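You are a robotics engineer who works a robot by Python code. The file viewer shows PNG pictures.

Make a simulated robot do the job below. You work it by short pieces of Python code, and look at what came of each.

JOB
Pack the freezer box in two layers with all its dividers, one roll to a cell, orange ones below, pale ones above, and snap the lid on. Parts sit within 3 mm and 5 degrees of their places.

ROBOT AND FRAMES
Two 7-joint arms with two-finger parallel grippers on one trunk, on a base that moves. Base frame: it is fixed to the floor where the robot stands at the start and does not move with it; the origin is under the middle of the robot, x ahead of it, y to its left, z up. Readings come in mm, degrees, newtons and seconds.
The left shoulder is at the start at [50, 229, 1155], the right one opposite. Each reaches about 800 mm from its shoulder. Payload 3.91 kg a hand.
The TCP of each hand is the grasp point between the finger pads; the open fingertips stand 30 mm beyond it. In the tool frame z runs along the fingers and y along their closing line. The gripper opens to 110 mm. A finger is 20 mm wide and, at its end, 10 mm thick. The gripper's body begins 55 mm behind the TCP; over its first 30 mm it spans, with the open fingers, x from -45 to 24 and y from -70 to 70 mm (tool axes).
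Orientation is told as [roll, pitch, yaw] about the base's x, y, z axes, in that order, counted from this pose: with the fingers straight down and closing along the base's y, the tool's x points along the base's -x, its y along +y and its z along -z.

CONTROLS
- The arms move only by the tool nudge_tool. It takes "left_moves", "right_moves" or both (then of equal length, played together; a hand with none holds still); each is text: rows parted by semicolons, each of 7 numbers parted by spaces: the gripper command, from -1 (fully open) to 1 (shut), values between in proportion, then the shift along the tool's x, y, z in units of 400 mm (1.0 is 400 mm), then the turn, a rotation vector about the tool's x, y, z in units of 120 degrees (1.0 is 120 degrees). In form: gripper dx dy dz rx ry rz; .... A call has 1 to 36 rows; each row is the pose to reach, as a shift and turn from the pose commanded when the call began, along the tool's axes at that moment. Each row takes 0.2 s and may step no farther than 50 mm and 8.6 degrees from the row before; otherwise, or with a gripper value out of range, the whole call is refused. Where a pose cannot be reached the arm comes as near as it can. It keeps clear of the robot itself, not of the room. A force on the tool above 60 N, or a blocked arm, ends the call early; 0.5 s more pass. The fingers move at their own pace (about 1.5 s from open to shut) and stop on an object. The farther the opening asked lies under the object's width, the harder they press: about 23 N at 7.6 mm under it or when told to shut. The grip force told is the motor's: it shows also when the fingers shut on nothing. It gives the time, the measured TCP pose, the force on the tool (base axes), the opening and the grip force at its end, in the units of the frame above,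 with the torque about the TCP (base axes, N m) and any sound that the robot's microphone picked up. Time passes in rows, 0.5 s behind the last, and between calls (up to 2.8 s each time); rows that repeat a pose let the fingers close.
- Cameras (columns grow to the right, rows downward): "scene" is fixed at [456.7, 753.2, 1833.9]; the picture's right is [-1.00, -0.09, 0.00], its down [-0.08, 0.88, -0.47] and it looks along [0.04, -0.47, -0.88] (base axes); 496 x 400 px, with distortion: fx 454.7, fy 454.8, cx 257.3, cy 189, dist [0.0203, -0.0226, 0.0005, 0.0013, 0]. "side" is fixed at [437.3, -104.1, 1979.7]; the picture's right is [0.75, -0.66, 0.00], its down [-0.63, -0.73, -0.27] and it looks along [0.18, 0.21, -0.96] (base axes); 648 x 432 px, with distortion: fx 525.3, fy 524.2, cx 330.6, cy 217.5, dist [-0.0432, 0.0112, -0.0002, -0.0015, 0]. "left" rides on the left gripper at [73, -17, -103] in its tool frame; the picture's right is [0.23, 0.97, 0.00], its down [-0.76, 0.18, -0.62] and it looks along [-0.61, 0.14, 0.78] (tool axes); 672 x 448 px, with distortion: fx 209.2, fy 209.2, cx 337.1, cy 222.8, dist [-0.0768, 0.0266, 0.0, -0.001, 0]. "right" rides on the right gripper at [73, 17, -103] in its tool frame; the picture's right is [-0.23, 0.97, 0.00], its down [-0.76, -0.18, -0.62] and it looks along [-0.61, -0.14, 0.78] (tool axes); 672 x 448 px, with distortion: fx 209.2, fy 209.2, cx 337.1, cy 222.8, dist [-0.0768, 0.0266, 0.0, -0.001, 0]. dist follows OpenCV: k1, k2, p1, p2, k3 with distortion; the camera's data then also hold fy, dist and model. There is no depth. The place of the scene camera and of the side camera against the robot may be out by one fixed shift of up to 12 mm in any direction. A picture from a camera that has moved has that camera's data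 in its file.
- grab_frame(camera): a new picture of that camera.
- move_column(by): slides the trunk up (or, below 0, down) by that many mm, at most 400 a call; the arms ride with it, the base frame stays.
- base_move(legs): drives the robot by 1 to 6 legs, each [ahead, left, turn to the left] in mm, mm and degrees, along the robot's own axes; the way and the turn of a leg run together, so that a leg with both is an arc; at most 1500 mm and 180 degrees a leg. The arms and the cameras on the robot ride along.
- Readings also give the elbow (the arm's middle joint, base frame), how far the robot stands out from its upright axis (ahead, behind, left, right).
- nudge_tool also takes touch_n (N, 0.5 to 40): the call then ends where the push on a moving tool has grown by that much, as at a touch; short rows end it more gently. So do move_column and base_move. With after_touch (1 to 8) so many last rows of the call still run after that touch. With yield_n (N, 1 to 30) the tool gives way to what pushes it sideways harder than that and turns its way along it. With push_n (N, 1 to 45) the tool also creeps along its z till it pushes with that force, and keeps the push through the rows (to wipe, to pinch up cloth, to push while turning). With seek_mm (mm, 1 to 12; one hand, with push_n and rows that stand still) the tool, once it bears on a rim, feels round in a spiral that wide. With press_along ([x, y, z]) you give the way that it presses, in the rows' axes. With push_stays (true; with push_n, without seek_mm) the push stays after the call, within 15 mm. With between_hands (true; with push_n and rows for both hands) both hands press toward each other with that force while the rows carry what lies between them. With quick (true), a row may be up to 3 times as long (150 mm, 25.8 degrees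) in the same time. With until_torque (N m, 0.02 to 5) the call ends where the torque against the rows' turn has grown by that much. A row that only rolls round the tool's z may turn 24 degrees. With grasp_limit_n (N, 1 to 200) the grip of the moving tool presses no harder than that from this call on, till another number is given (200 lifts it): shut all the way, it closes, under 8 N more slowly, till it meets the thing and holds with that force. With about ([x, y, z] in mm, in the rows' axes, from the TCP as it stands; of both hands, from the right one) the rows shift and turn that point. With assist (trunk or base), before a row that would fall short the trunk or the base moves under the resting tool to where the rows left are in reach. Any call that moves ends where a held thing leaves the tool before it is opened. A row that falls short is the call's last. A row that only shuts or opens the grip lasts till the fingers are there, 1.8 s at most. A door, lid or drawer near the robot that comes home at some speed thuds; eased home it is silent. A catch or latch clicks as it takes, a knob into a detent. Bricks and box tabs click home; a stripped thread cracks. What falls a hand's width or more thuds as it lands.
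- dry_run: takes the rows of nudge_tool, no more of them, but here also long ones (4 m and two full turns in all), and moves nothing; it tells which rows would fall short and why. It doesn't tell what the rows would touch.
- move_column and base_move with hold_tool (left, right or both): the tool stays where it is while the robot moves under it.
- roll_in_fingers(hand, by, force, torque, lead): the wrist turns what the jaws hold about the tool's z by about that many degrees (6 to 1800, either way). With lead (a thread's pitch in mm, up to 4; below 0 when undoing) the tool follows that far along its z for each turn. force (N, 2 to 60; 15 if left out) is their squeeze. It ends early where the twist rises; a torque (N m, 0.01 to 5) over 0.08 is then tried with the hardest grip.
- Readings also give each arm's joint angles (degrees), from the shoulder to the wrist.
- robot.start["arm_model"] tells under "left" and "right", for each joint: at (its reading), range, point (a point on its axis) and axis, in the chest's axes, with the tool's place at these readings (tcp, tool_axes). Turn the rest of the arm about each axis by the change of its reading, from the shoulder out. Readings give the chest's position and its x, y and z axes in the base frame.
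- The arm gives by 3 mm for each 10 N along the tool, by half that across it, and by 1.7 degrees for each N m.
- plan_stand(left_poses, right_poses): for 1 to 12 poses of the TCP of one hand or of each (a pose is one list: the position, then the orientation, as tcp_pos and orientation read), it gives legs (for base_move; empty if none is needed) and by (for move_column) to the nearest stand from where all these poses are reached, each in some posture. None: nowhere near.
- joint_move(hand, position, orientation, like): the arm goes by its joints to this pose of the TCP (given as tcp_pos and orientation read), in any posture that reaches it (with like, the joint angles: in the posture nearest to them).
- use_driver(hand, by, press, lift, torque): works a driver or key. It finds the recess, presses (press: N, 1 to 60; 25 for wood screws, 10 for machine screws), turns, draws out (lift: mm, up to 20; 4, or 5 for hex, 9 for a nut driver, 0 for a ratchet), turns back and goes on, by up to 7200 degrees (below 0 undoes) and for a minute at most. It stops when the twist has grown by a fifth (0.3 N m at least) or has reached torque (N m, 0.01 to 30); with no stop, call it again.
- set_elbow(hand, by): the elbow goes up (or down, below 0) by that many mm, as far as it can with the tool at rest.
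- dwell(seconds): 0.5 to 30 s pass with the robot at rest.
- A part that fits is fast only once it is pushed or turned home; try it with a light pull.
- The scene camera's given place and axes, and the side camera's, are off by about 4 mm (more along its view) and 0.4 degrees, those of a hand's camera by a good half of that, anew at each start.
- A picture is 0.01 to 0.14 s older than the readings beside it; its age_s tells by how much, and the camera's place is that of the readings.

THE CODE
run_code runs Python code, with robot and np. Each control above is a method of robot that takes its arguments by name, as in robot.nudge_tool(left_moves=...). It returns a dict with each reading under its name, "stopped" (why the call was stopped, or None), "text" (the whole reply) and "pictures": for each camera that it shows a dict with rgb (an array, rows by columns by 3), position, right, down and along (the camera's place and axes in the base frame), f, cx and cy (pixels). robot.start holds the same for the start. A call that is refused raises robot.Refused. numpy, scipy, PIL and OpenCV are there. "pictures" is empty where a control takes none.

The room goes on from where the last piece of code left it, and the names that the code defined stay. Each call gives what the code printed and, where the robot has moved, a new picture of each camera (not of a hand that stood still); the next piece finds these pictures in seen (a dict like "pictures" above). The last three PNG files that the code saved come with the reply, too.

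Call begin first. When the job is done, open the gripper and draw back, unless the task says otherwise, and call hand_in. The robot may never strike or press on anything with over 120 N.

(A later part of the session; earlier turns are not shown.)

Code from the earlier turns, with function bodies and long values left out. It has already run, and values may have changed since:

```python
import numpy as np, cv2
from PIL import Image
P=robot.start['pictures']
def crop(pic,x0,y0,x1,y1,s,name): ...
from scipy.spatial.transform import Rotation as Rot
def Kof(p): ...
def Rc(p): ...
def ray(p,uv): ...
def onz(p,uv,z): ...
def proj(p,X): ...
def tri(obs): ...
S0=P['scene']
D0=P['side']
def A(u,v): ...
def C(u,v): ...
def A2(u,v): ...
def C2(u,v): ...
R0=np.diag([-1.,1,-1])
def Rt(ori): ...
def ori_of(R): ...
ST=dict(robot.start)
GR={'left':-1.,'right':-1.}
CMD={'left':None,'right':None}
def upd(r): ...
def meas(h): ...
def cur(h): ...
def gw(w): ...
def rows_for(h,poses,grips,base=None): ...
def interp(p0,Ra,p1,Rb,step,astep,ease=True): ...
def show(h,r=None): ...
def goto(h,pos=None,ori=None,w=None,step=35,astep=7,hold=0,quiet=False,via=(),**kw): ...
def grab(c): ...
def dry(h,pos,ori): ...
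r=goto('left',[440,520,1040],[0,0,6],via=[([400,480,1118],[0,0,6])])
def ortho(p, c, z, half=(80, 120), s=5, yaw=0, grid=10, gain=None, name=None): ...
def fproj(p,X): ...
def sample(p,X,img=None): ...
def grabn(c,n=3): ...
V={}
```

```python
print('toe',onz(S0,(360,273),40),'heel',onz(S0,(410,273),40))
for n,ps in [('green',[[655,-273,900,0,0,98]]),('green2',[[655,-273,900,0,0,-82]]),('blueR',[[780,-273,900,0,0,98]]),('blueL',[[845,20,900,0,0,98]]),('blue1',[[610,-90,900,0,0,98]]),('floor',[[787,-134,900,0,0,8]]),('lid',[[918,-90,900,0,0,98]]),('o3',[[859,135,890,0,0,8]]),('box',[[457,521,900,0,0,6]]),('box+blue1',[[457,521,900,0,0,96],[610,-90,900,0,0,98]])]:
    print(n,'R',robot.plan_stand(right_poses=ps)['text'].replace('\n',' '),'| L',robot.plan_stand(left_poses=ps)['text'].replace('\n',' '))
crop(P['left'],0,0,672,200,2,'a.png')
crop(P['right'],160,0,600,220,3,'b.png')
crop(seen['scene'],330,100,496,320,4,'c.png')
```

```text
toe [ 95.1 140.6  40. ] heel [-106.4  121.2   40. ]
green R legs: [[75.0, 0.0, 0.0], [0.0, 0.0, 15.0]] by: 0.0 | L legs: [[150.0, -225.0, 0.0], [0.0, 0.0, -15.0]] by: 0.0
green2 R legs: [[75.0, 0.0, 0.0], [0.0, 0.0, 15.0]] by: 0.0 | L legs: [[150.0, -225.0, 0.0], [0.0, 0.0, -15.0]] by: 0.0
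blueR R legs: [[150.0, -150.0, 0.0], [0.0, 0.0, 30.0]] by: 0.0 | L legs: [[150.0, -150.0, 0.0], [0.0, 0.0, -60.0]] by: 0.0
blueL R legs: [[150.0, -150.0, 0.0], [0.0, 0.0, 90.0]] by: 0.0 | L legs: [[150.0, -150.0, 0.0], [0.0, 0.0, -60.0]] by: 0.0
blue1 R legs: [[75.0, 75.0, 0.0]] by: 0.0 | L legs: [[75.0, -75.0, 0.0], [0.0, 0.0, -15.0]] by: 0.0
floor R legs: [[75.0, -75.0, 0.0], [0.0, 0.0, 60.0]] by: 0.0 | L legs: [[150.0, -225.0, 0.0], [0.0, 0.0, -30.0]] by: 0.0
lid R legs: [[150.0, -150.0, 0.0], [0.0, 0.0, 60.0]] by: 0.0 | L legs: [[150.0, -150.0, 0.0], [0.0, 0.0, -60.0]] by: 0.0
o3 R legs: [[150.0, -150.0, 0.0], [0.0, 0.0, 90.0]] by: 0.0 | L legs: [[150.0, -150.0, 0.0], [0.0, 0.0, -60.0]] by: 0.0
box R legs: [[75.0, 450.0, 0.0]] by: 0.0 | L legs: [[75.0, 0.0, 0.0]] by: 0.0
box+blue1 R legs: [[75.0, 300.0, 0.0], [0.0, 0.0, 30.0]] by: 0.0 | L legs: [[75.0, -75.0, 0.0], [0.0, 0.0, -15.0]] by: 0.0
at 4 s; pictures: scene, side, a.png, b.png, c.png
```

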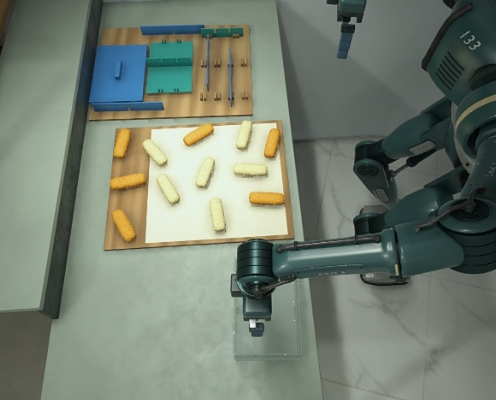

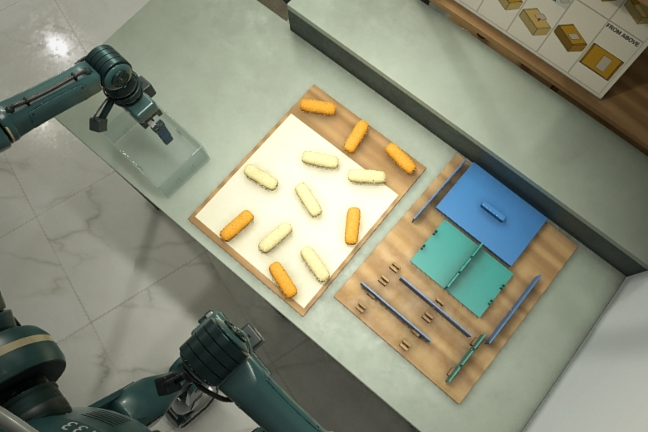

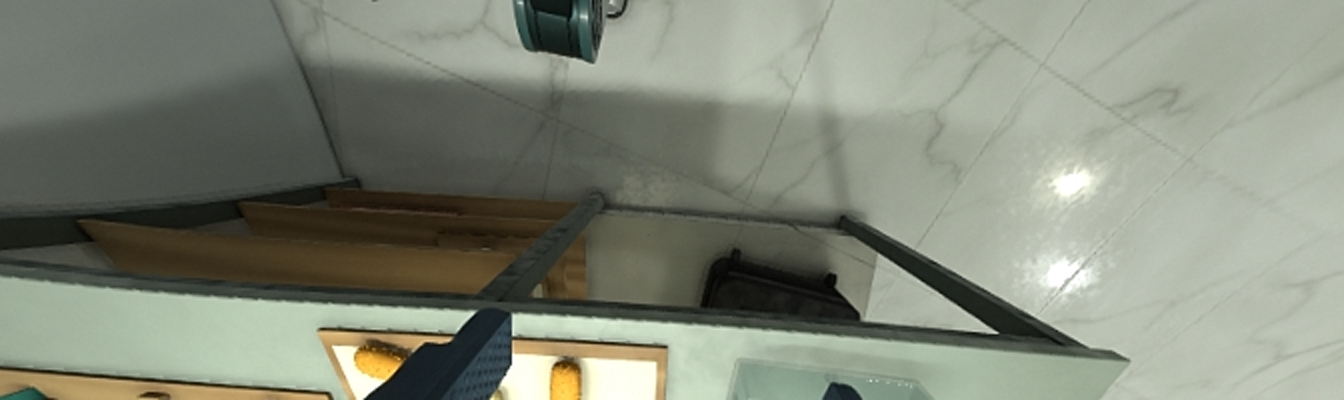

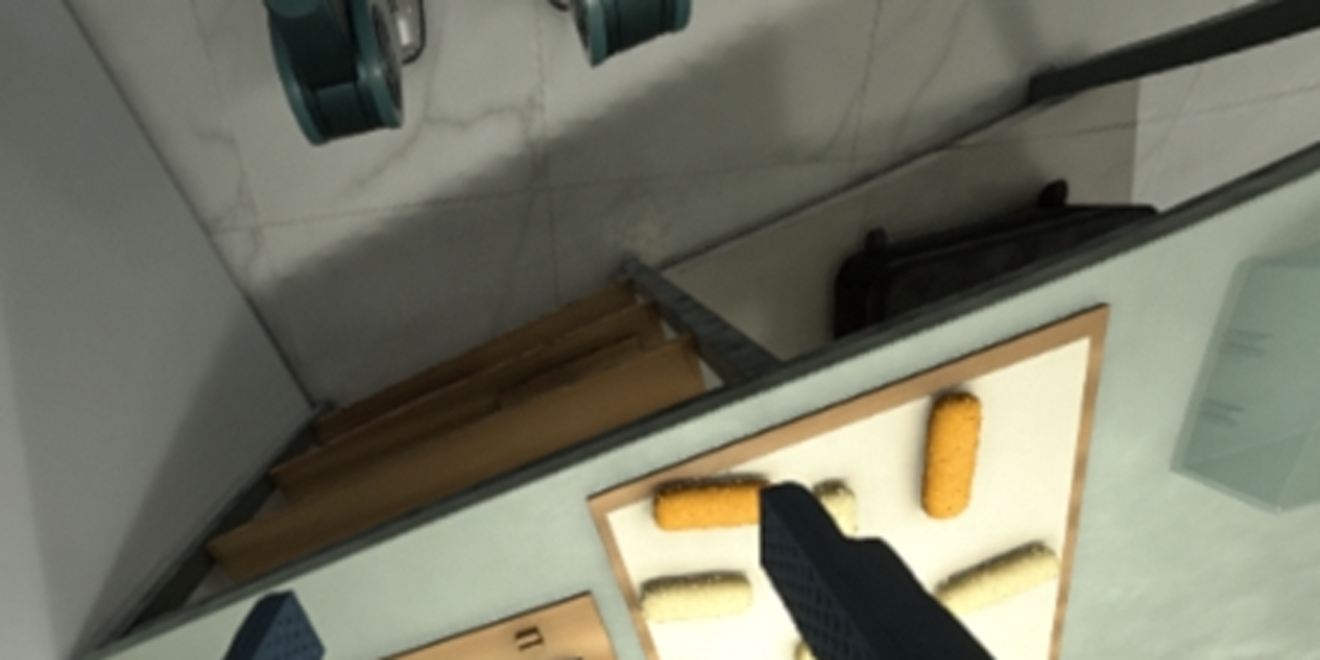

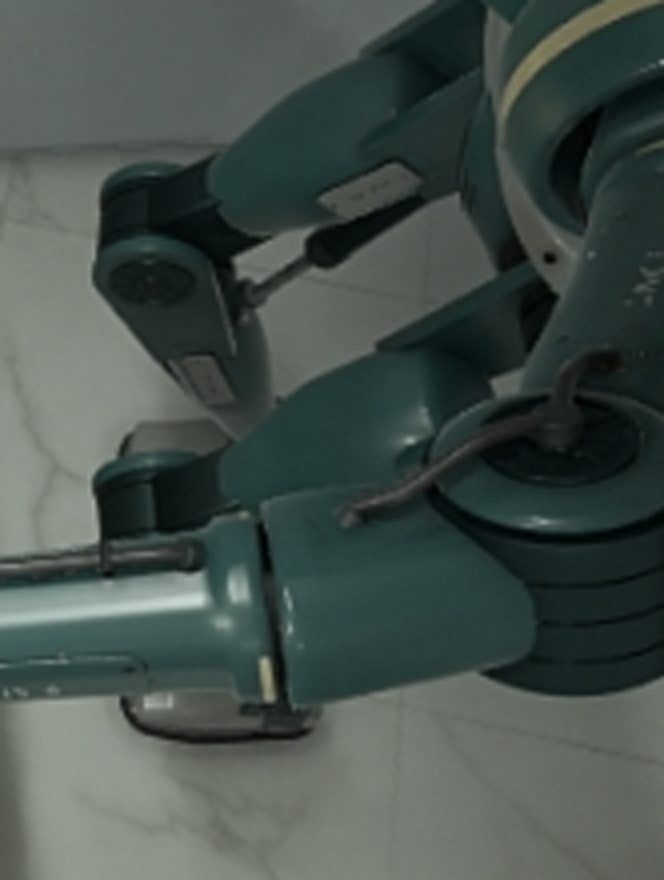

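```python
print('knee R',tri([(S0,(354,160)),(P['right'],(277,45))]))
print('table leg',onz(P['right'],(160+630/3,265/3),0),onz(P['right'],(160+320/3,405/3),0))
goto('left',[380,380,1100],[0,0,0],via=[([480,530,1060],None)])
goto('right',[360,-200,1120],[0,0,0])
def base_to(x,y,h,**kw):
    bx,by,bh=ST['robot x, y, heading']
    bx,by=ST['chest position'][:2]
    ca=np.array(ST['chest axes'])[0]; bh=np.degrees(np.arctan2(ca[1],ca[0]))
    c,s=np.cos(np.radians(bh)),np.sin(np.radians(bh))
    d=np.array([x-bx,y-by]); legs=[]
    tr=[float(c*d[0]+s*d[1]),float(-s*d[0]+c*d[1]),0.]
    dh=float(h-bh)
    if kw.pop('turn_first',False):
        c,s=np.cos(np.radians(h)),np.sin(np.radians(h))
        tr=[float(c*d[0]+s*d[1]),float(-s*d[0]+c*d[1]),0.]
        if abs(dh)>0.5: legs.append([0,0,dh])
        if np.linalg.norm(d)>3: legs.append(tr)
    else:
        if np.linalg.norm(d)>3: legs.append(tr)
        if abs(dh)>0.5: legs.append([0,0,dh])
    if not legs: return
    r=upd(robot.base_move(legs=legs,**kw)); CMD['left']=CMD['right']=None
    print('base',legs,'->',ST['robot x, y, heading'],ST['chest position'],ST['chest axes'][0],'stop',r['stopped'],'out',ST['stands out'])
    return r
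r=base_to(90,150,9)
print(r['text'])
```

```text
knee R (array([ 188.9, -159.3,  414.7]), [2.14, 2.14])
table leg [427.8 157.8   0. ] [ 525.3 -468.2    0. ]
left t 7.4 pos [380.3, 381.9, 1101.5] ori [0.3, 0.0, -0.1] F [0.4, -0.6, -0.1] T [-0.03, 0.01, -0.02] w 110.2 gf 0.2 stop None 
right t 9.4 pos [358.5, -200.8, 1116.5] ori [-0.1, -0.1, 0.0] F [-0.1, 0.2, 1.1] T [0.01, 0.01, 0.02] w 109.9 gf 0.1 stop None 
base [[89.9, 149.7, 0.0], [0, 0, 9.0]] -> [90.3, 150.7, 9.0] [90.4, 150.3, 1154.7] [0.9876, 0.1567, -0.0001] stop None out [426.0, 295.0, 573.0, 527.0]
time: 12.1
left_tcp_pos: [405.3, 586.6, 1102.0]
left_orientation: [0.2, 0.1, 9.0]
left_force: [-1.1, 0.3, -0.6]
left_wrist_torque: [0.04, 0.02, 0.01]
left_width: 110.2
left_grip_force: 0.1
left_joint angles: [-14.3, 117.4, 22.7, 108.7, 116.9, -87.6, 26.9]
left_elbow: [115.0, 663.0, 1293.3]
right_tcp_pos: [475.0, 9.6, 1117.0]
right_orientation: [0.0, -0.1, 9.0]
right_force: [1.0, -0.5, 1.0]
right_wrist_torque: [0.01, -0.01, 0.01]
right_width: 109.9
right_grip_force: 0.1
right_joint angles: [110.9, 53.2, -83.5, 118.8, -67.3, 103.8, -110.8]
right_elbow: [397.6, -270.1, 1229.9]
trunk travel left (down, up): [-375.0, 128.0]
robot x, y, heading: [90.3, 150.7, 9.0]
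stands out: [426.0, 295.0, 573.0, 527.0]
chest position: [90.4, 150.3, 1154.7]
chest axes: [[0.9876, 0.1567, -0.0001], [-0.1567, 0.9876, 0.0004], [0.0002, -0.0004, 1.0]]
at 12 s; pictures: scene, right, left, side
```

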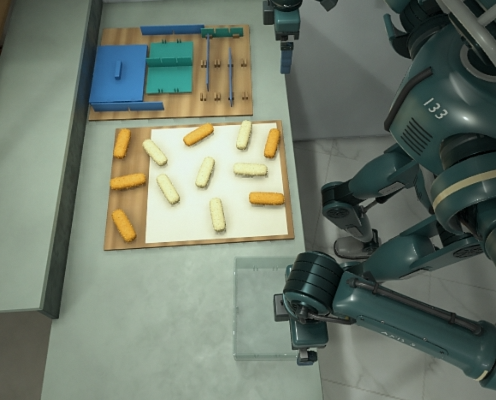

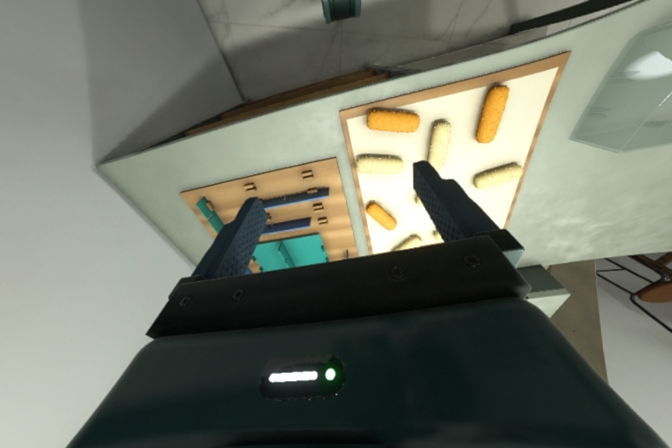

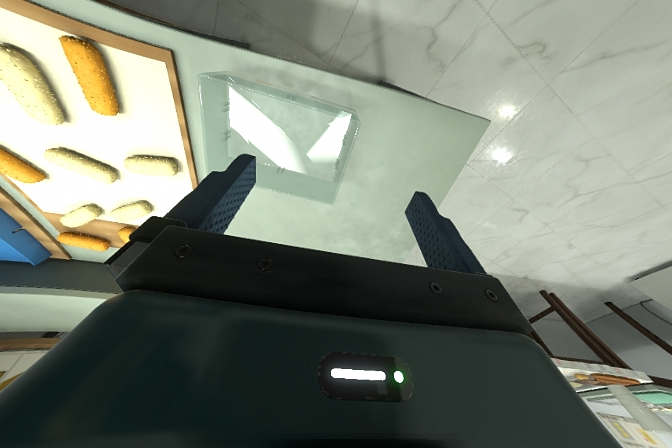

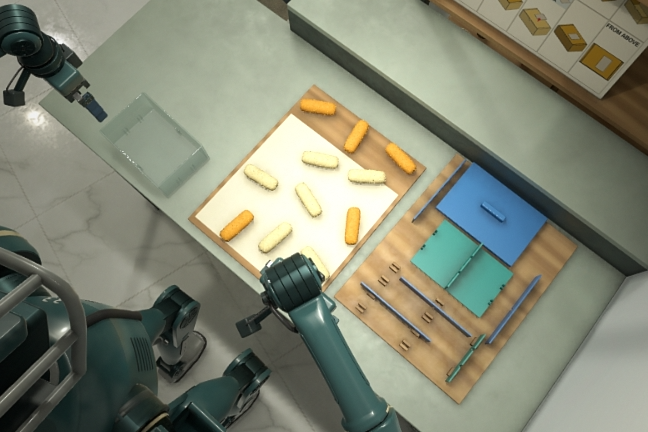

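```python
def view(h,n=2):
    p=grabn(h,n); p['tcp']=np.array(ST[h+'_tcp_pos'],float); p['ori']=np.array(ST[h+'_orientation'],float); p['hand']=h; p['w']=ST[h+'_width']; p['q']=list(ST[h+'_joint angles'])
    return p
CR=[]
poses=[([560,100,1040],[0,0,9]),([560,120,960],[0,0,9]),([560,120,960],[0,0,54]),([560,120,960],[0,0,99]),([570,100,1020],[0,0,99]),([540,100,980],[0,0,140]),
([560,60,960],[0,0,60]),([560,120,960],[0,0,-36]),([560,120,960],[0,0,-81]),([560,100,1020],[0,0,-81]),([540,100,980],[0,0,-120]),([560,120,980],[0,20,9]),([620,120,980],[0,-20,9]),([560,120,980],[20,0,9]),([560,120,980],[-20,0,9]),([620,0,970],[0,0,9]),([630,-100,970],[0,0,9]),([620,-180,970],[0,0,9])]
for pos,o in poses:
    t=dry('right',pos,o)
    if 'every row' not in t: print(pos,o,t); continue
    r=goto('right',pos,o,hold=2,quiet=True)
    print(pos,o,ST['right_tcp_pos'],ST['right_orientation'],ST['right_elbow'],ST['right_joint angles'],r['stopped'])
    if r['stopped']: break
    CR.append(view('right'))
def sheet(ps,name,cols=3,s=0.7):
    ims=[cv2.resize(p['rgb'][:300],None,fx=s,fy=s,interpolation=cv2.INTER_AREA) for p in ps]
    while len(ims)%cols: ims.append(ims[0]*0)
    Image.fromarray(np.vstack([np.hstack(ims[i:i+cols]) for i in range(0,len(ims),cols)])).save(name)
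sheet(CR,'a.png')
```

```text
[560, 100, 1040] [0, 0, 9] [559.8, 96.7, 1041.8] [0.0, -0.1, 9.0] [458.8, -185.6, 1202.6] [100.1, 34.7, -89.4, 99.1, -80.7, 95.0, -115.1] None
[560, 120, 960] [0, 0, 9] [560.4, 117.7, 960.5] [0.0, -0.1, 9.0] [468.5, -166.7, 1166.8] [93.2, 31.4, -94.7, 98.6, -87.7, 86.6, -113.1] None
[560, 120, 960] [0, 0, 54] [559.4, 118.1, 961.1] [0.0, -0.1, 54.0] [469.5, -167.5, 1169.1] [94.2, 31.6, -95.2, 99.0, -86.9, 86.4, -157.7] None
[560, 120, 960] [0, 0, 99] right hand would fall short: row 1 (row 1: joint 7 at its end (1 is at the shoulder); short by 1.0 mm and 30.0 degrees; another posture of the arm reaches the last pose; with assist the robot looks for a place from which the rows are in reach)
[570, 100, 1020] [0, 0, 99] right hand would fall short: row 1 (row 1: joint 7 at its end (1 is at the shoulder); short by 44.0 mm and 31.0 degrees; another posture of the arm reaches the last pose; with assist the robot looks for a place from which the rows are in reach)
[540, 100, 980] [0, 0, 140] right hand would fall short: row 1 (row 1: joint 7 at its end (1 is at the shoulder); short by 28.0 mm and 71.0 degrees; another posture of the arm reaches the last pose; with assist the robot looks for a place from which the rows are in reach)
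[560, 60, 960] [0, 0, 60] [559.2, 57.2, 960.4] [0.1, 0.2, 60.0] [445.7, -219.0, 1167.3] [94.0, 42.1, -95.1, 104.8, -87.6, 86.9, -168.5] None
[560, 120, 960] [0, 0, -36] [557.9, 118.9, 960.5] [-0.3, 0.2, -36.0] [471.1, -163.6, 1170.7] [95.0, 31.2, -96.3, 98.6, -86.0, 85.9, -68.0] None
[560, 120, 960] [0, 0, -81] [558.4, 118.7, 960.9] [-0.2, 0.0, -81.1] [466.9, -167.1, 1173.4] [95.1, 31.3, -96.4, 98.7, -86.1, 85.7, -22.9] None
[560, 100, 1020] [0, 0, -81] [560.3, 99.3, 1019.3] [-0.3, 0.0, -80.9] [453.6, -184.1, 1202.1] [101.4, 34.7, -93.8, 99.8, -80.1, 91.1, -25.2] None
[540, 100, 980] [0, 0, -120] [538.2, 97.8, 979.9] [-0.1, 0.0, -120.0] [455.0, -189.2, 1191.8] [99.0, 35.9, -97.8, 105.6, -83.5, 85.7, 18.0] None
[560, 120, 980] [0, 20, 9] [560.3, 119.0, 980.4] [-0.3, 20.3, 8.7] [482.2, -135.5, 1146.7] [89.1, 24.9, -87.7, 80.6, -74.1, 103.2, -122.0] None
[620, 120, 980] [0, -20, 9] [618.5, 118.0, 980.0] [-0.1, -19.8, 9.1] [464.9, -176.1, 1168.0] [93.6, 33.6, -92.7, 101.0, -105.6, 81.5, -111.1] None
[560, 120, 980] [20, 0, 9] [558.9, 117.9, 980.0] [19.9, 0.2, 9.1] [447.5, -218.9, 1133.9] [86.3, 41.8, -83.4, 102.4, -81.7, 77.4, -120.3] None
[560, 120, 980] [-20, 0, 9] [559.1, 117.9, 980.1] [-20.4, 0.1, 9.0] [478.2, -105.5, 1193.2] [99.4, 19.9, -100.1, 92.5, -87.8, 102.1, -109.0] None
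[620, 0, 970] [0, 0, 9] [617.5, -1.6, 970.8] [0.2, 0.0, 9.2] [432.1, -237.0, 1163.9] [94.8, 46.1, -94.4, 92.8, -86.7, 88.9, -133.6] None
[630, -100, 970] [0, 0, 9] [630.0, -99.2, 970.6] [0.1, 0.0, 9.1] [395.3, -287.7, 1164.5] [95.5, 57.6, -95.3, 91.0, -87.1, 89.3, -146.8] None
[620, -180, 970] [0, 0, 9] [620.0, -182.5, 970.3] [0.1, 0.0, 9.1] [352.3, -322.3, 1159.1] [95.1, 67.4, -94.4, 89.9, -88.0, 90.3, -157.7] None
at 44 s; pictures: scene, right, side, a.png
```

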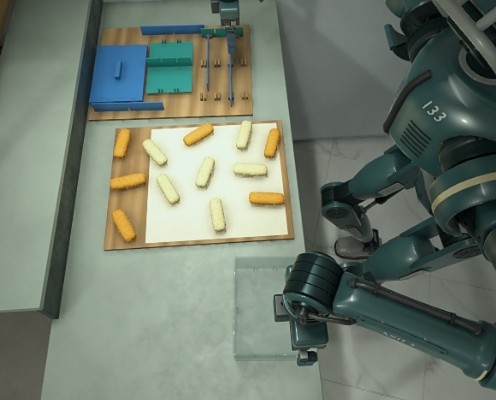

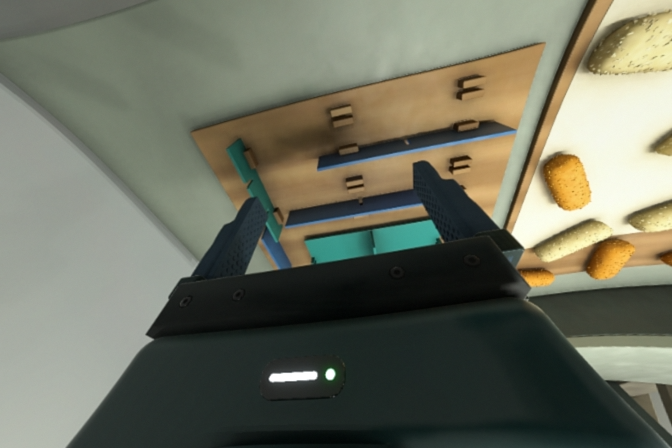

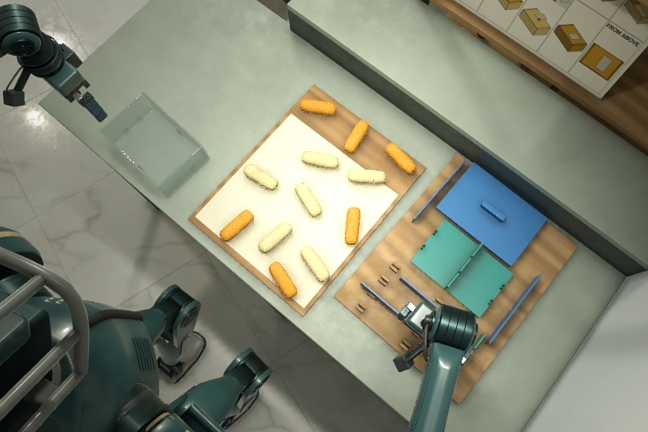

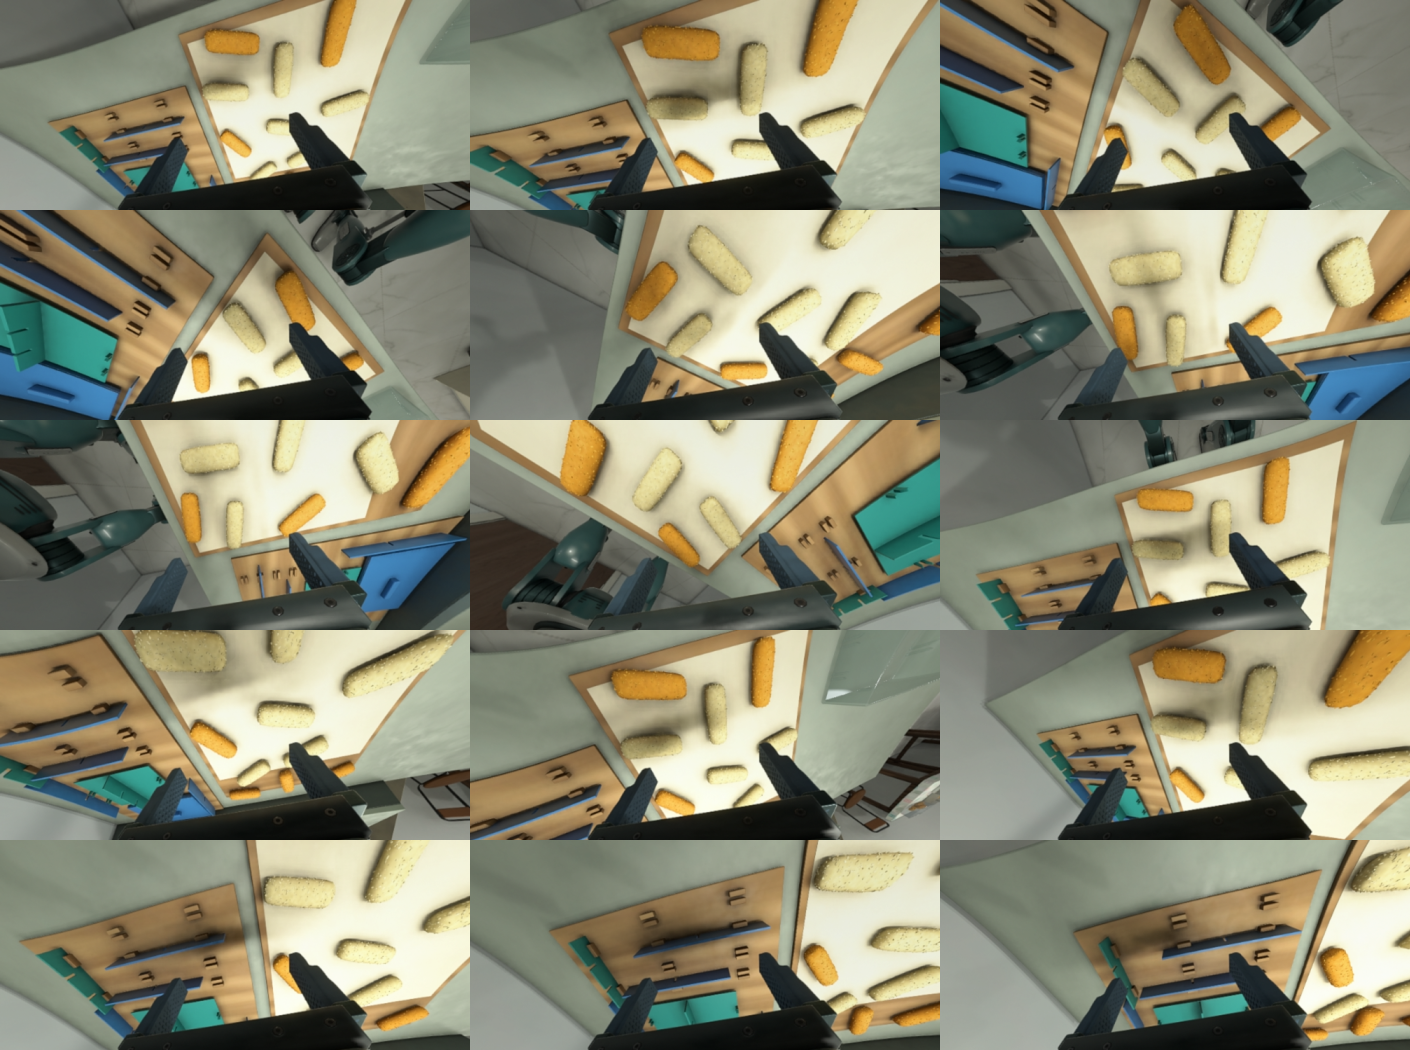

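```python
goto('right',[400,-120,1100],[0,0,9],via=[([560,-150,1080],None)])
CL=[]
poses=[([520,330,1060],[0,0,9]),([560,200,1040],[0,0,9]),([560,180,960],[0,0,9]),([560,180,960],[0,0,54]),([560,180,960],[0,0,99]),([570,200,1030],[0,0,99]),([540,220,1000],[0,0,140]),
([560,280,980],[0,0,60]),([560,280,980],[0,0,-36]),([560,280,980],[0,0,-81]),([560,220,1030],[0,0,-81]),([560,300,980],[0,20,9]),([620,260,980],[0,-20,9]),([560,260,980],[20,0,9]),([560,260,980],[-20,0,9]),([600,330,970],[0,0,9])]
for pos,o in poses:
    t=dry('left',pos,o)
    if 'every row' not in t: print(pos,o,t); continue
    r=goto('left',pos,o,hold=2,quiet=True)
    print(pos,o,ST['left_tcp_pos'],ST['left_orientation'],ST['left_elbow'],ST['left_joint angles'],r['stopped'])
    if r['stopped']: break
    CL.append(view('left'))
sheet(CL,'a.png')
```

```text
right t 47.2 pos [397.8, -120.7, 1100.8] ori [0.0, 0.0, 9.0] F [-0.2, -0.1, -0.4] T [0.0, -0.02, 0.01] w 109.9 gf 0.1 stop None 
[520, 330, 1060] [0, 0, 9] left hand would fall short: row 1 (row 1: joint 1, 2 at its end (1 is at the shoulder); short by 11.0 mm and 0.0 degrees; another posture of the arm reaches the last pose; with assist the robot looks for a place from which the rows are in reach)
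[560, 200, 1040] [0, 0, 9] left hand would fall short: row 1 (row 1: joint 1, 2 at its end (1 is at the shoulder); short by 145.0 mm and 0.0 degrees; another posture of the arm reaches the last pose; with assist the robot looks for a place from which the rows are in reach)
[560, 180, 960] [0, 0, 9] left hand would fall short: row 1 (row 1: joint 1, 2 at its end (1 is at the shoulder); short by 175.0 mm and 0.0 degrees; another posture of the arm reaches the last pose; with assist the robot looks for a place from which the rows are in reach)
[560, 180, 960] [0, 0, 54] left hand would fall short: row 1 (row 1: joint 1, 2 at its end (1 is at the shoulder); short by 175.0 mm and 17.0 degrees; another posture of the arm reaches the last pose; with assist the robot looks for a place from which the rows are in reach)
[560, 180, 960] [0, 0, 99] left hand would fall short: row 1 (row 1: joint 1, 2 at its end (1 is at the shoulder); short by 175.0 mm and 35.0 degrees; another posture of the arm reaches the last pose; with assist the robot looks for a place from which the rows are in reach)
[570, 200, 1030] [0, 0, 99] left hand would fall short: row 1 (row 1: joint 1, 2 at its end (1 is at the shoulder); short by 154.0 mm and 32.0 degrees; another posture of the arm reaches the last pose; with assist the robot looks for a place from which the rows are in reach)
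[540, 220, 1000] [0, 0, 140] left hand would fall short: row 1 (row 1: joint 1, 2 at its end (1 is at the shoulder); short by 123.0 mm and 40.0 degrees; another posture of the arm reaches the last pose; with assist the robot looks for a place from which the rows are in reach)
[560, 280, 980] [0, 0, 60] left hand would fall short: row 1 (row 1: joint 1, 2 at its end (1 is at the shoulder); short by 88.0 mm and 12.0 degrees; another posture of the arm reaches the last pose; with assist the robot looks for a place from which the rows are in reach)
[560, 280, 980] [0, 0, -36] left hand would fall short: row 1 (row 1: joint 1, 2 at its end (1 is at the shoulder); short by 88.0 mm and 11.0 degrees; another posture of the arm reaches the last pose; with assist the robot looks for a place from which the rows are in reach)
[560, 280, 980] [0, 0, -81] left hand would fall short: row 1 (row 1: joint 1, 2 at its end (1 is at the shoulder); short by 90.0 mm and 21.0 degrees; another posture of the arm reaches the last pose; with assist the robot looks for a place from which the rows are in reach)
[560, 220, 1030] [0, 0, -81] left hand would fall short: row 1 (row 1: joint 1, 2 at its end (1 is at the shoulder); short by 131.0 mm and 29.0 degrees; another posture of the arm reaches the last pose; with assist the robot looks for a place from which the rows are in reach)
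[560, 300, 980] [0, 20, 9] left hand would fall short: row 1 (row 1: joint 1, 2 at its end (1 is at the shoulder); short by 103.0 mm and 6.0 degrees; another posture of the arm reaches the last pose; with assist the robot looks for a place from which the rows are in reach)
[620, 260, 980] [0, -20, 9] left hand would fall short: row 1 (row 1: joint 1, 2 at its end (1 is at the shoulder); short by 116.0 mm and 5.0 degrees; another posture of the arm reaches the last pose; with assist the robot looks for a place from which the rows are in reach)
[560, 260, 980] [20, 0, 9] left hand would fall short: row 1 (row 1: joint 1, 2 at its end (1 is at the shoulder); short by 141.0 mm and 7.0 degrees; another posture of the arm reaches the last pose; with assist the robot looks for a place from which the rows are in reach)
[560, 260, 980] [-20, 0, 9] left hand would fall short: row 1 (row 1: joint 1, 2 at its end (1 is at the shoulder); short by 58.0 mm and 3.0 degrees; another posture of the arm reaches the last pose; with assist the robot looks for a place from which the rows are in reach)
[600, 330, 970] [0, 0, 9] left hand would fall short: row 1 (row 1: joint 1, 2 at its end (1 is at the shoulder); short by 80.0 mm and 0.0 degrees; another posture of the arm reaches the last pose; with assist the robot looks for a place from which the rows are in reach)
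Traceback (most recent call last):
  File "code9", line 13, in <module>
    sheet(CL,'a.png')
    ~~~~~^^^^^^^^^^^^
  File "code8", line 18, in sheet
    Image.fromarray(np.vstack([np.hstack(ims[i:i+cols]) for i in range(0,len(ims),cols)])).save(name)
                    ~~~~~~~~~^^^^^^^^^^^^^^^^^^^^^^^^^^^^^^^^^^^^^^^^^^^^^^^^^^^^^^^^^^^^
ValueError: need at least one array to concatenate
at 47 s; pictures: scene, right, side
```

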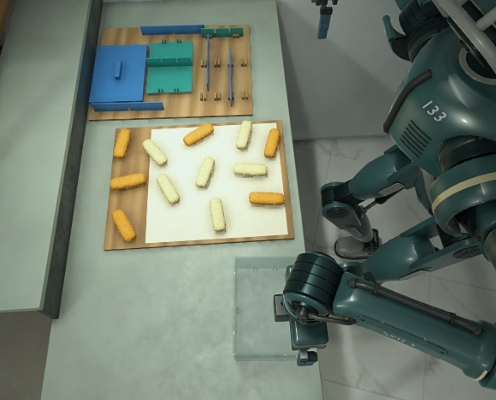

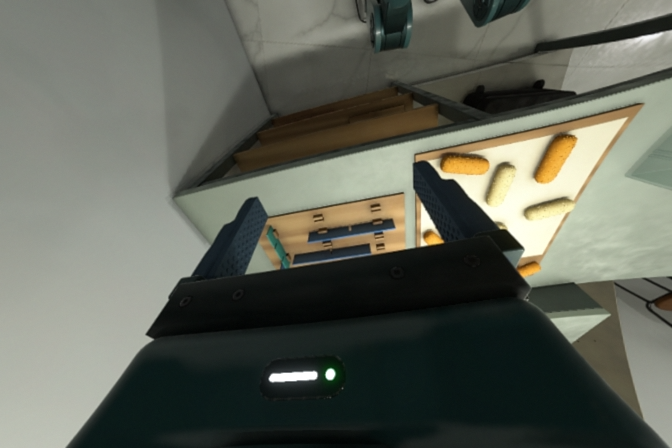

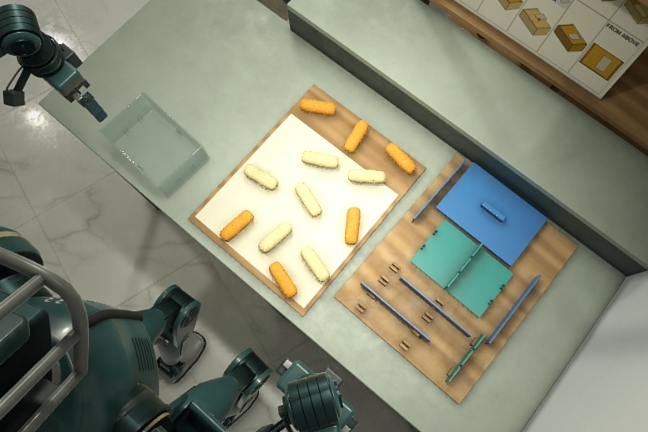

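```python
from scipy.optimize import least_squares
AM=robot.start['arm_model']
def fk(h,q):
    m=AM[h]; R=np.eye(3); t=np.zeros(3); pts=[]
    for i in range(7):
        a=np.array(m['axis'][i]); a=a/np.linalg.norm(a); p=np.array(m['point'][i])
        pts.append(R@p+t)
        Ri=Rot.from_rotvec(a*np.radians(q[i]-m['at'][i])).as_matrix()
        t=t+R@(p-Ri@p); R=R@Ri
    return R@np.array(m['tcp'])+t, R@np.array(m['tool_axes']).T, np.array(pts)
def chest(): return np.array(ST['chest position'],float),np.array(ST['chest axes'],float).T
def fkw(h,q,ch=None):
    c,Rch=ch or chest(); p,R,pts=fk(h,q); return c+Rch@p,Rch@R,c+pts@Rch.T
def ik(h,pos,ori,q0,ch=None,wq=0.02):
    R1=Rt(ori); rg=np.array(AM[h]['range']); q0=np.clip(np.array(q0,float),rg[:,0]+1,rg[:,1]-1)
    def f(q):
        p,R,_=fkw(h,q,ch); return np.r_[p-pos,3*Rot.from_matrix(R1.T@R).as_rotvec(degrees=True),wq*(q-q0)]
    s=least_squares(f,q0,bounds=(rg[:,0],rg[:,1])); return s.x,np.linalg.norm(s.fun[:6])
for h in ('left','right'):
    p,R,pts=fkw(h,ST[h+'_joint angles']); print(h,p,ST[h+'_tcp_pos'],ori_of(R),pts[3],ST[h+'_elbow'])
rng=np.random.default_rng(0)
for pos,o in [([420,560,1100],[0,0,9]),([560,200,1000],[0,0,9])]:
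    print(pos)
    for k in range(10):
        q0=[rng.uniform(60,120),rng.uniform(20,80),rng.uniform(-120,120),100,rng.uniform(-120,120),rng.uniform(-100,100),rng.uniform(-150,150)]
        q,e=ik('left',np.array(pos,float),o,q0)
        if e<2: print(q,round(e,2),fkw('left',q)[2][3])
```

```text
left [ 406.   587.5 1101.2] [405.7, 587.2, 1101.7] [0.2 0.1 9. ] [ 114.9  660.9 1291.7] [114.6, 660.1, 1289.7]
right [ 399.2 -120.5 1100.6] [397.8, -120.7, 1100.8] [-0.1 -0.   9.1] [ 267.4 -362.8 1171.6] [266.9, -359.3, 1170.6]
[420, 560, 1100]
[  91.3   70.   -64.6  108.7  -80.4  115.  -139.1] 0.03 [ 180.   686.3 1160.1]
[ 111.8   71.6  -89.1  108.7  -76.1  108.1 -140.6] 0.03 [ 165.4  686.7 1192.3]
[146.6 -23.  131.5 108.7  42.3  68.9 123.4] 0.04 [ 289.6  306.2 1384.5]
[ 121.4   71.4 -100.4  108.7  105.8 -105.    38.5] 0.02 [ 159.6  685.4 1206.8]
[  91.3   70.   -64.6  108.7   99.6 -115.    40.9] 0.02 [ 180.   686.3 1160.1]
[ -22.3  118.7   32.9  108.7  -62.6   88.5 -148.1] 0.01 [ 136.6  660.7 1288.8]
[560, 200, 1000]
[ 88.8   7.5 -80.8  79.6  87.2 -98.7  71.8] 0.02 [ 406.5  454.7 1145.5]
[  73.5    1.9  -59.3   79.6   66.2 -115.    67.8] 0.02 [ 401.6  426.  1070.5]
[ 88.2   7.4 -79.9  79.6  86.4 -99.4  71.8] 0.03 [ 406.5  454.2 1142.3]
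[  73.5    1.9  -59.3   79.6 -113.8  115.  -112.2] 0.02 [ 401.6  426.  1070.4]
at 47 s; pictures: none, as the robot has not moved
```

```python
qa=np.array(ST['left_joint angles']); qb,e=ik('left',np.array([420,560,1080.]),[0,0,9],[115,71,-93,108.7,105,-106,39])
for s in np.linspace(0,1,6):
    p,R,pts=fkw('left',qa+(qb-qa)*s); print(p,ori_of(R),pts[3])
def jmove(h,pos,ori,like):
    r=upd(robot.joint_move(hand=h,position=[float(x) for x in pos],orientation=[float(x) for x in ori],like=[float(x) for x in like])); CMD[h]=None; show(h,r); print(ST[h+'_joint angles'],ST[h+'_elbow']); return r
jmove('left',[420,560,1080],[0,0,9],qb)
CL=[]
for pos,o in poses:
    t=dry('left',pos,o)
    if 'every row' not in t: print(pos,o,t); continue
    r=goto('left',pos,o,hold=2,quiet=True)
    print(pos,o,ST['left_tcp_pos'],ST['left_orientation'],ST['left_elbow'],ST['left_joint angles'],r['stopped'])
    if r['stopped']: break
    CL.append(view('left'))
sheet(CL,'a.png')
```

```text
[ 406.   587.5 1101.2] [0.2 0.1 9. ] [ 114.9  660.9 1291.7]
[ 363.9  636.9 1093.1] [-4.6 -1.1 20.5] [  57.2  675.1 1250.7]
[ 352.   641.  1065.3] [-11.1   0.5  24.2] [  43.3  686.5 1195.5]
[ 370.5  614.6 1046.5] [-14.4   2.   20.8] [  70.3  694.2 1155.8]
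[ 399.3  579.9 1051.6] [-11.    1.7  14. ] [ 118.5  695.7 1152.9]
[ 420.  560. 1080.] [-0.  0.  9.] [ 159.5  688.  1191.3]
left t 51.9 pos [420.6, 560.0, 1082.4] ori [-0.3, 0.0, 8.8] F [-0.4, -0.1, 1.7] T [-0.02, 0.05, -0.02] w 110.2 gf 0.1 stop None 
[108.2, 73.0, -89.4, 110.6, 101.8, -104.7, 38.9] [160.0, 688.0, 1192.9]
[520, 330, 1060] [0, 0, 9] [519.6, 329.8, 1055.0] [0.3, 0.1, 9.0] [344.8, 573.4, 1217.6] [102.3, 31.7, -89.5, 98.0, 101.3, -95.6, 66.8] None
[560, 200, 1040] [0, 0, 9] [561.3, 201.3, 1036.2] [0.3, 0.1, 8.9] [402.4, 455.8, 1206.5] [100.2, 7.7, -90.8, 78.1, 99.8, -92.9, 70.5] None
[560, 180, 960] [0, 0, 9] [560.9, 182.2, 955.5] [0.2, 0.1, 8.9] [411.4, 440.1, 1167.1] [93.1, 4.6, -95.8, 77.0, 94.2, -85.5, 72.0] None
[560, 180, 960] [0, 0, 54] [561.2, 181.3, 955.3] [0.4, 0.0, 54.3] [407.7, 437.7, 1170.8] [93.6, 4.5, -96.5, 76.9, 95.1, -85.1, 117.2] None
[560, 180, 960] [0, 0, 99] [560.8, 182.5, 955.4] [0.1, -0.3, 99.2] [409.2, 437.0, 1176.4] [94.8, 4.3, -98.2, 77.3, 96.4, -83.8, 162.4] None
[570, 200, 1030] [0, 0, 99] [568.6, 200.9, 1024.9] [0.1, -0.3, 99.1] [402.5, 450.7, 1206.6] [100.2, 6.7, -93.2, 75.8, 100.3, -90.9, 159.0] None
[540, 220, 1000] [0, 0, 140] left hand would fall short: row 1 (row 1: joint 3, 7 at its end (1 is at the shoulder); short by 4.0 mm and 3.0 degrees; another posture of the arm reaches the last pose; with assist the robot looks for a place from which the rows are in reach)
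[560, 280, 980] [0, 0, 60] [559.5, 281.3, 975.3] [0.0, -0.2, 60.2] [383.9, 520.7, 1177.7] [94.9, 20.9, -94.9, 87.4, 94.7, -87.2, 117.4] None
[560, 280, 980] [0, 0, -36] [559.8, 280.4, 975.6] [0.2, 0.1, -35.6] [379.5, 522.3, 1173.9] [94.7, 20.8, -94.1, 87.4, 94.3, -87.8, 21.7] None
[560, 280, 980] [0, 0, -81] [559.6, 280.5, 975.5] [0.2, 0.2, -80.6] [380.3, 523.1, 1170.8] [93.3, 20.8, -92.8, 87.5, 92.9, -88.8, -23.1] None
[560, 220, 1030] [0, 0, -81] [560.9, 219.2, 1025.6] [0.2, 0.4, -80.5] [401.0, 471.7, 1194.8] [97.2, 10.9, -88.9, 81.0, 96.3, -93.8, -19.3] None
[560, 300, 980] [0, 20, 9] [559.7, 299.9, 976.6] [0.1, 20.2, 9.1] [391.5, 498.6, 1169.1] [93.2, 16.3, -95.7, 68.2, 110.5, -99.3, 52.5] None
[620, 260, 980] [0, -20, 9] [618.7, 260.5, 976.2] [0.4, -20.1, 9.3] [387.9, 495.4, 1196.8] [99.5, 15.7, -102.1, 86.3, 80.3, -75.0, 73.2] None
[560, 260, 980] [20, 0, 9] [559.1, 261.1, 975.4] [20.2, 0.0, 9.1] [403.7, 441.6, 1205.0] [100.5, 5.1, -104.5, 76.4, 96.2, -98.5, 68.9] None
[560, 260, 980] [-20, 0, 9] [559.6, 261.3, 975.7] [-19.6, -0.1, 8.9] [359.0, 555.1, 1156.9] [91.0, 28.4, -90.9, 92.3, 99.7, -72.1, 62.5] None
[600, 330, 970] [0, 0, 9] [599.2, 330.7, 966.1] [0.3, -0.2, 9.1] [377.8, 529.9, 1176.9] [95.2, 22.5, -98.0, 77.8, 95.6, -85.5, 54.8] None
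at 85 s; pictures: scene, left, side, a.png
```

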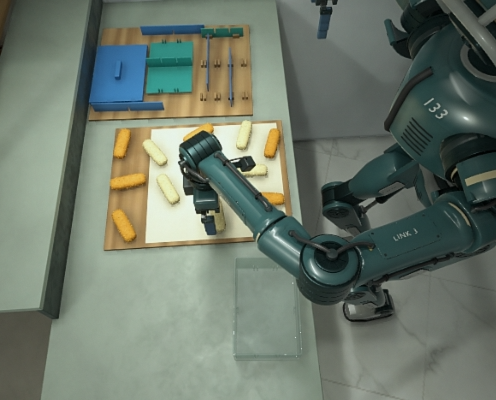

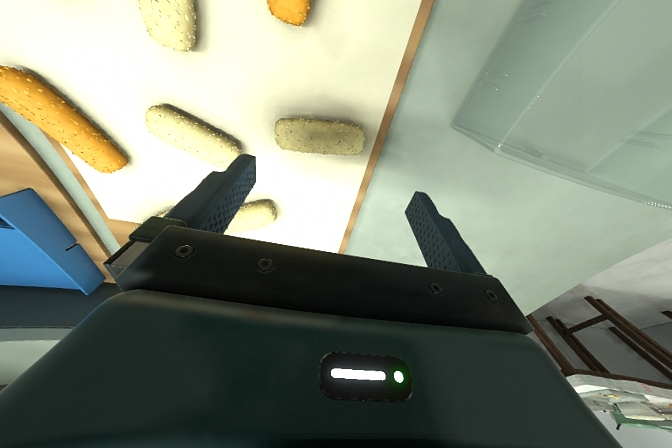

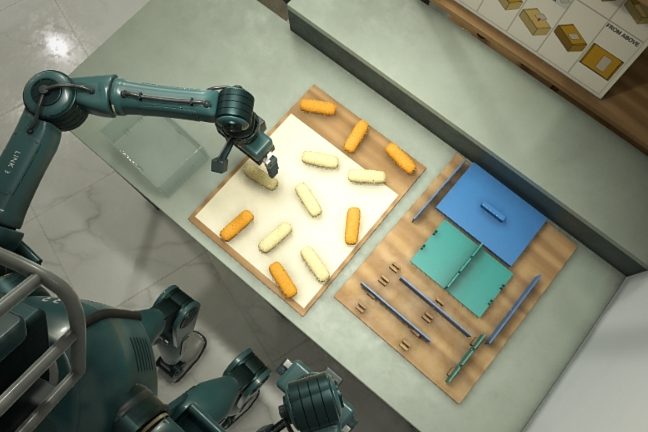

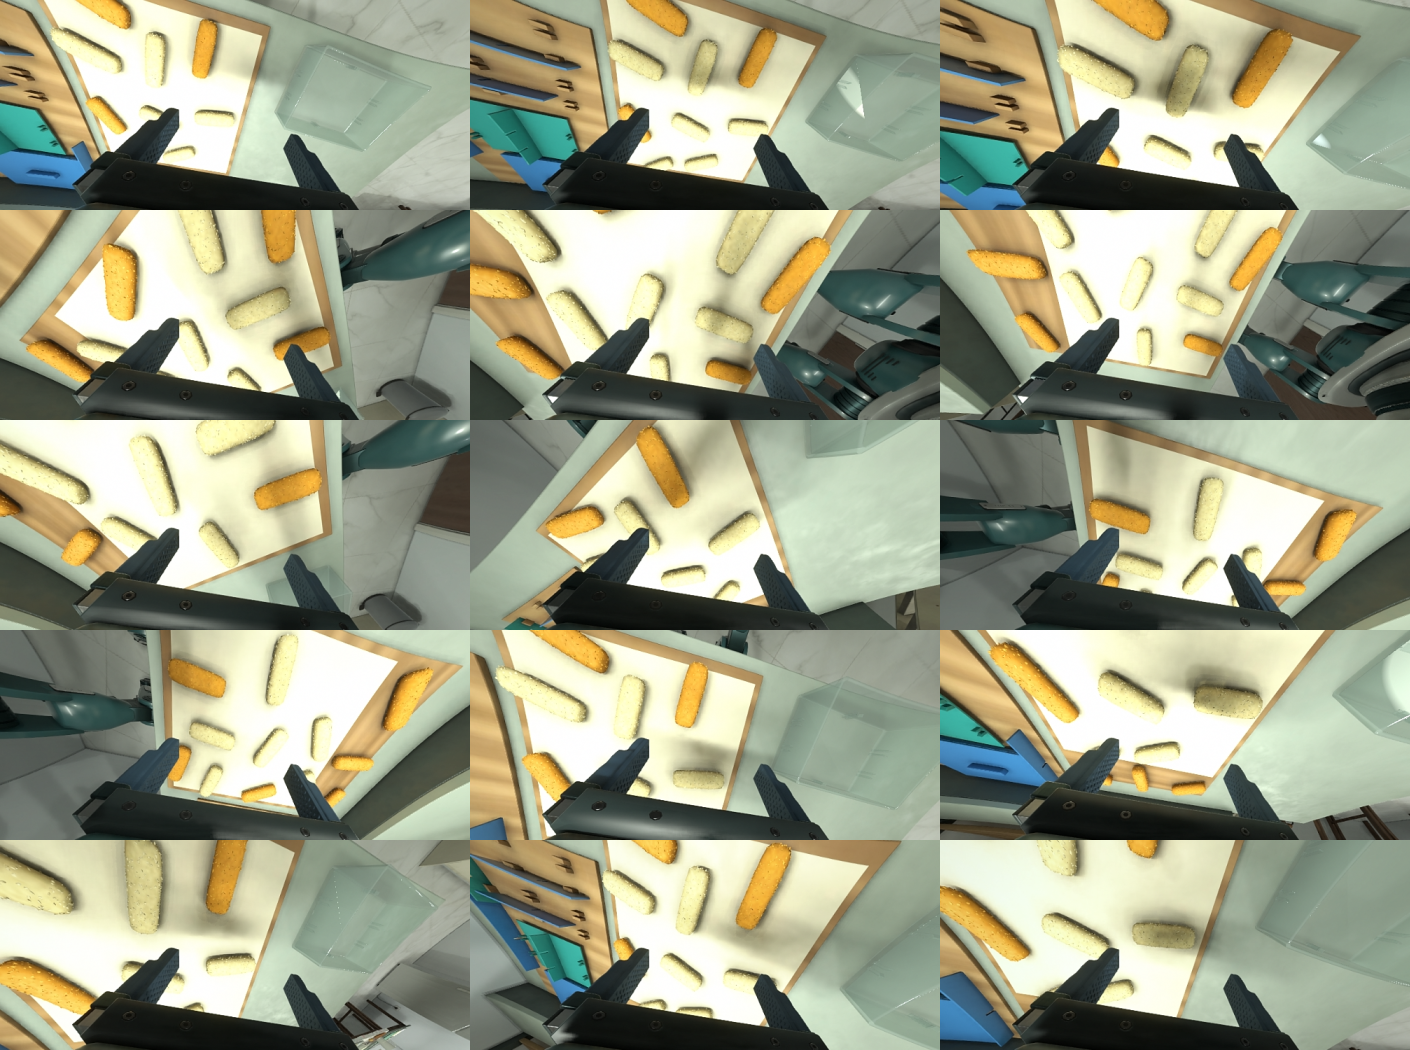

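```python
from scipy.ndimage import map_coordinates, gaussian_filter
def gmask(h):
    m=np.ones((448,672),np.uint8)
    if h=='left': poly=[(0,400),(95,285),(98,255),(140,212),(165,208),(205,165),(240,148),(262,150),(262,190),(238,228),(420,258),(398,208),(412,185),(432,188),(460,220),(490,268),(508,272),(545,335),(672,420),(672,448),(0,448)]
    else: poly=[(55,448),(140,330),(168,278),(190,268),(218,222),(245,192),(262,192),(275,215),(252,265),(435,235),(408,185),(408,155),(432,155),(468,180),(505,225),(530,245),(535,300),(660,448)]
    cv2.fillPoly(m,[np.array(poly)],0); return m
GM={h:gmask(h) for h in ('left','right')}
CAL={'left':np.zeros(6),'right':np.zeros(6)}
def corr(p,x=None):
    # corrected camera: shift (mm, camera axes) and turn (deg, camera axes)
    x=CAL[p['hand']] if x is None else x
    R=Rc(p); q=dict(p); R2=Rot.from_rotvec(np.radians(x[3:6])).as_matrix()@R
    q['position']=np.array(p['position'])+R.T@x[:3]; q['right'],q['down'],q['along']=R2; return q
def lin(p): return (p['rgb']/255.)**2.2
def find_edge(p,A,B,chan,sign,rng=4,n=40,mask=None,thr=6,tr=(0.04,0.96),sig=0.6):
    t=np.linspace(tr[0],tr[1],n)[:,None]; X=A+(B-A)*t
    c=(X-p['position'])@Rc(p).T
    uv=fproj(p,X); d=fproj(p,X+(B-A)*0.001)-uv; d/=np.linalg.norm(d,axis=1)[:,None]+1e-12; nr=np.c_[-d[:,1],d[:,0]]
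    H,W=chan.shape
    ok=(c[:,2]>20)&(uv[:,0]>rng+3)&(uv[:,0]<W-rng-4)&(uv[:,1]>rng+3)&(uv[:,1]<H-rng-4)&(np.hypot(c[:,0],c[:,1])<1.9*c[:,2])
    s=np.arange(-rng-1,rng+1.01,0.25); out=[]
    for i in np.where(ok)[0]:
        if mask is not None and not mask[int(uv[i,1]),int(uv[i,0])]: continue
        pr=0
        for k in (-1,0,1):
            pts=uv[i]+s[:,None]*nr[i]+k*d[i]; pr=pr+map_coordinates(chan,[pts[:,1],pts[:,0]],order=1)/3
        g=np.gradient(gaussian_filter(pr,sig*4),0.25); g=g*sign if sign else abs(g)
        j=4+np.argmax(g[4:-4])
        if g[j]<thr or j in (4,len(g)-5): continue
        o=0.5*(g[j-1]-g[j+1])/(g[j-1]-2*g[j]+g[j+1]-1e-9)
        out.append((t[i,0],*(uv[i]+(s[j]+o*0.25)*nr[i]),*nr[i],g[j]))
    return np.array(out).reshape(-1,6)
def eres(p,A,B,E):
    X=A+(B-A)*E[:,:1]; uv=fproj(p,X); d=fproj(p,X+(B-A)*0.001)-uv; d/=np.linalg.norm(d,axis=1)[:,None]+1e-12
    return (E[:,1]-uv[:,0])*(-d[:,1])+(E[:,2]-uv[:,1])*d[:,0]
cs=np.array([onz(D0,uv,852) for uv in [(291,113),(398,185),(302,307),(196,216)]]); print(cs)
def rect(cx,cy,yaw,a,b,z):
    c,s=np.cos(np.radians(yaw)),np.sin(np.radians(yaw))
    return np.array([[cx+c*u-s*v,cy+s*u+c*v,z] for u,v in [(a/2,b/2),(a/2,-b/2),(-a/2,-b/2),(-a/2,b/2)]])
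d=cs[0]-cs[3]
xp=np.array([*cs.mean(0)[:2],np.degrees(np.arctan2(d[1],d[0])),np.linalg.norm(d),np.linalg.norm(cs[0]-cs[1]),852]); print(xp)
def calib(VS,h,xp):
    x=np.r_[xp,CAL[h],0.]
    for it,rg in enumerate([8,5,3,2]):
        Rr=rect(*x[:6]); obs=[]
        for vi,p in enumerate(VS):
            q=corr(p,x[6:12]); ch=p['rgb'][...,2].astype(float)
            for k in range(4):
                E=find_edge(q,Rr[k],Rr[(k+1)%4],ch,+1,rng=rg,mask=GM[h],thr=14)
                if len(E)>3: obs.append((vi,k,E))
        def f(x):
            Rr=rect(*x[:6]); qs=[corr(p,x[6:12]) for p in VS]
            return np.concatenate([eres(qs[vi],Rr[k],Rr[(k+1)%4],E)+x[12] for vi,k,E in obs])
        s=least_squares(f,x,loss='cauchy',f_scale=0.5 if it else 1.5); x=s.x
        print(h,it,len(s.fun),np.round(np.median(abs(s.fun)),3),np.round(x,2).tolist())
    return x,obs
xl,ol=calib(CL,'left',xp); xr,orr=calib(CR,'right',xp)
```

```text
[[746.1 394.  852. ]
 [813.9  95.3 852. ]
 [471.3  27.8 852. ]
 [422.6 338.  852. ]]
[613.5 213.8   9.8 328.3 306.3 852. ]
left 0 794 0.541 [614.87, 209.6, 9.48, 330.75, 319.8, 850.9, -0.7, 3.09, 0.8, 0.17, -0.43, 0.15, 0.43]
left 1 930 0.34 [615.11, 209.52, 9.32, 335.28, 325.26, 852.38, -0.85, 5.45, -0.16, -0.28, -0.42, 0.02, -1.43]
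left 2 882 0.298 [615.18, 209.57, 9.35, 335.8, 325.69, 852.59, -1.06, 5.67, -0.35, -0.31, -0.46, 0.01, -1.59]
left 3 672 0.203 [615.1, 209.68, 9.39, 335.11, 325.24, 852.96, -1.31, 5.98, -0.37, -0.31, -0.48, -0.03, -1.33]
right 0 683 0.276 [615.24, 212.53, 9.64, 329.54, 319.43, 847.19, 2.69, -2.85, 1.57, 0.18, -0.1, -0.03, 0.02]
right 1 865 0.253 [615.24, 212.53, 9.59, 330.34, 319.91, 846.54, 3.46, -2.92, 1.26, 0.19, 0.03, 0.05, 0.0]
right 2 861 0.25 [615.23, 212.5, 9.58, 330.27, 319.85, 846.5, 3.52, -2.94, 1.29, 0.19, 0.04, 0.04, 0.01]
right 3 836 0.246 [615.19, 212.53, 9.6, 330.31, 319.92, 846.45, 3.45, -2.99, 1.35, 0.2, 0.02, 0.06, 0.0]
at 85 s; pictures: none, as the robot has not moved
```

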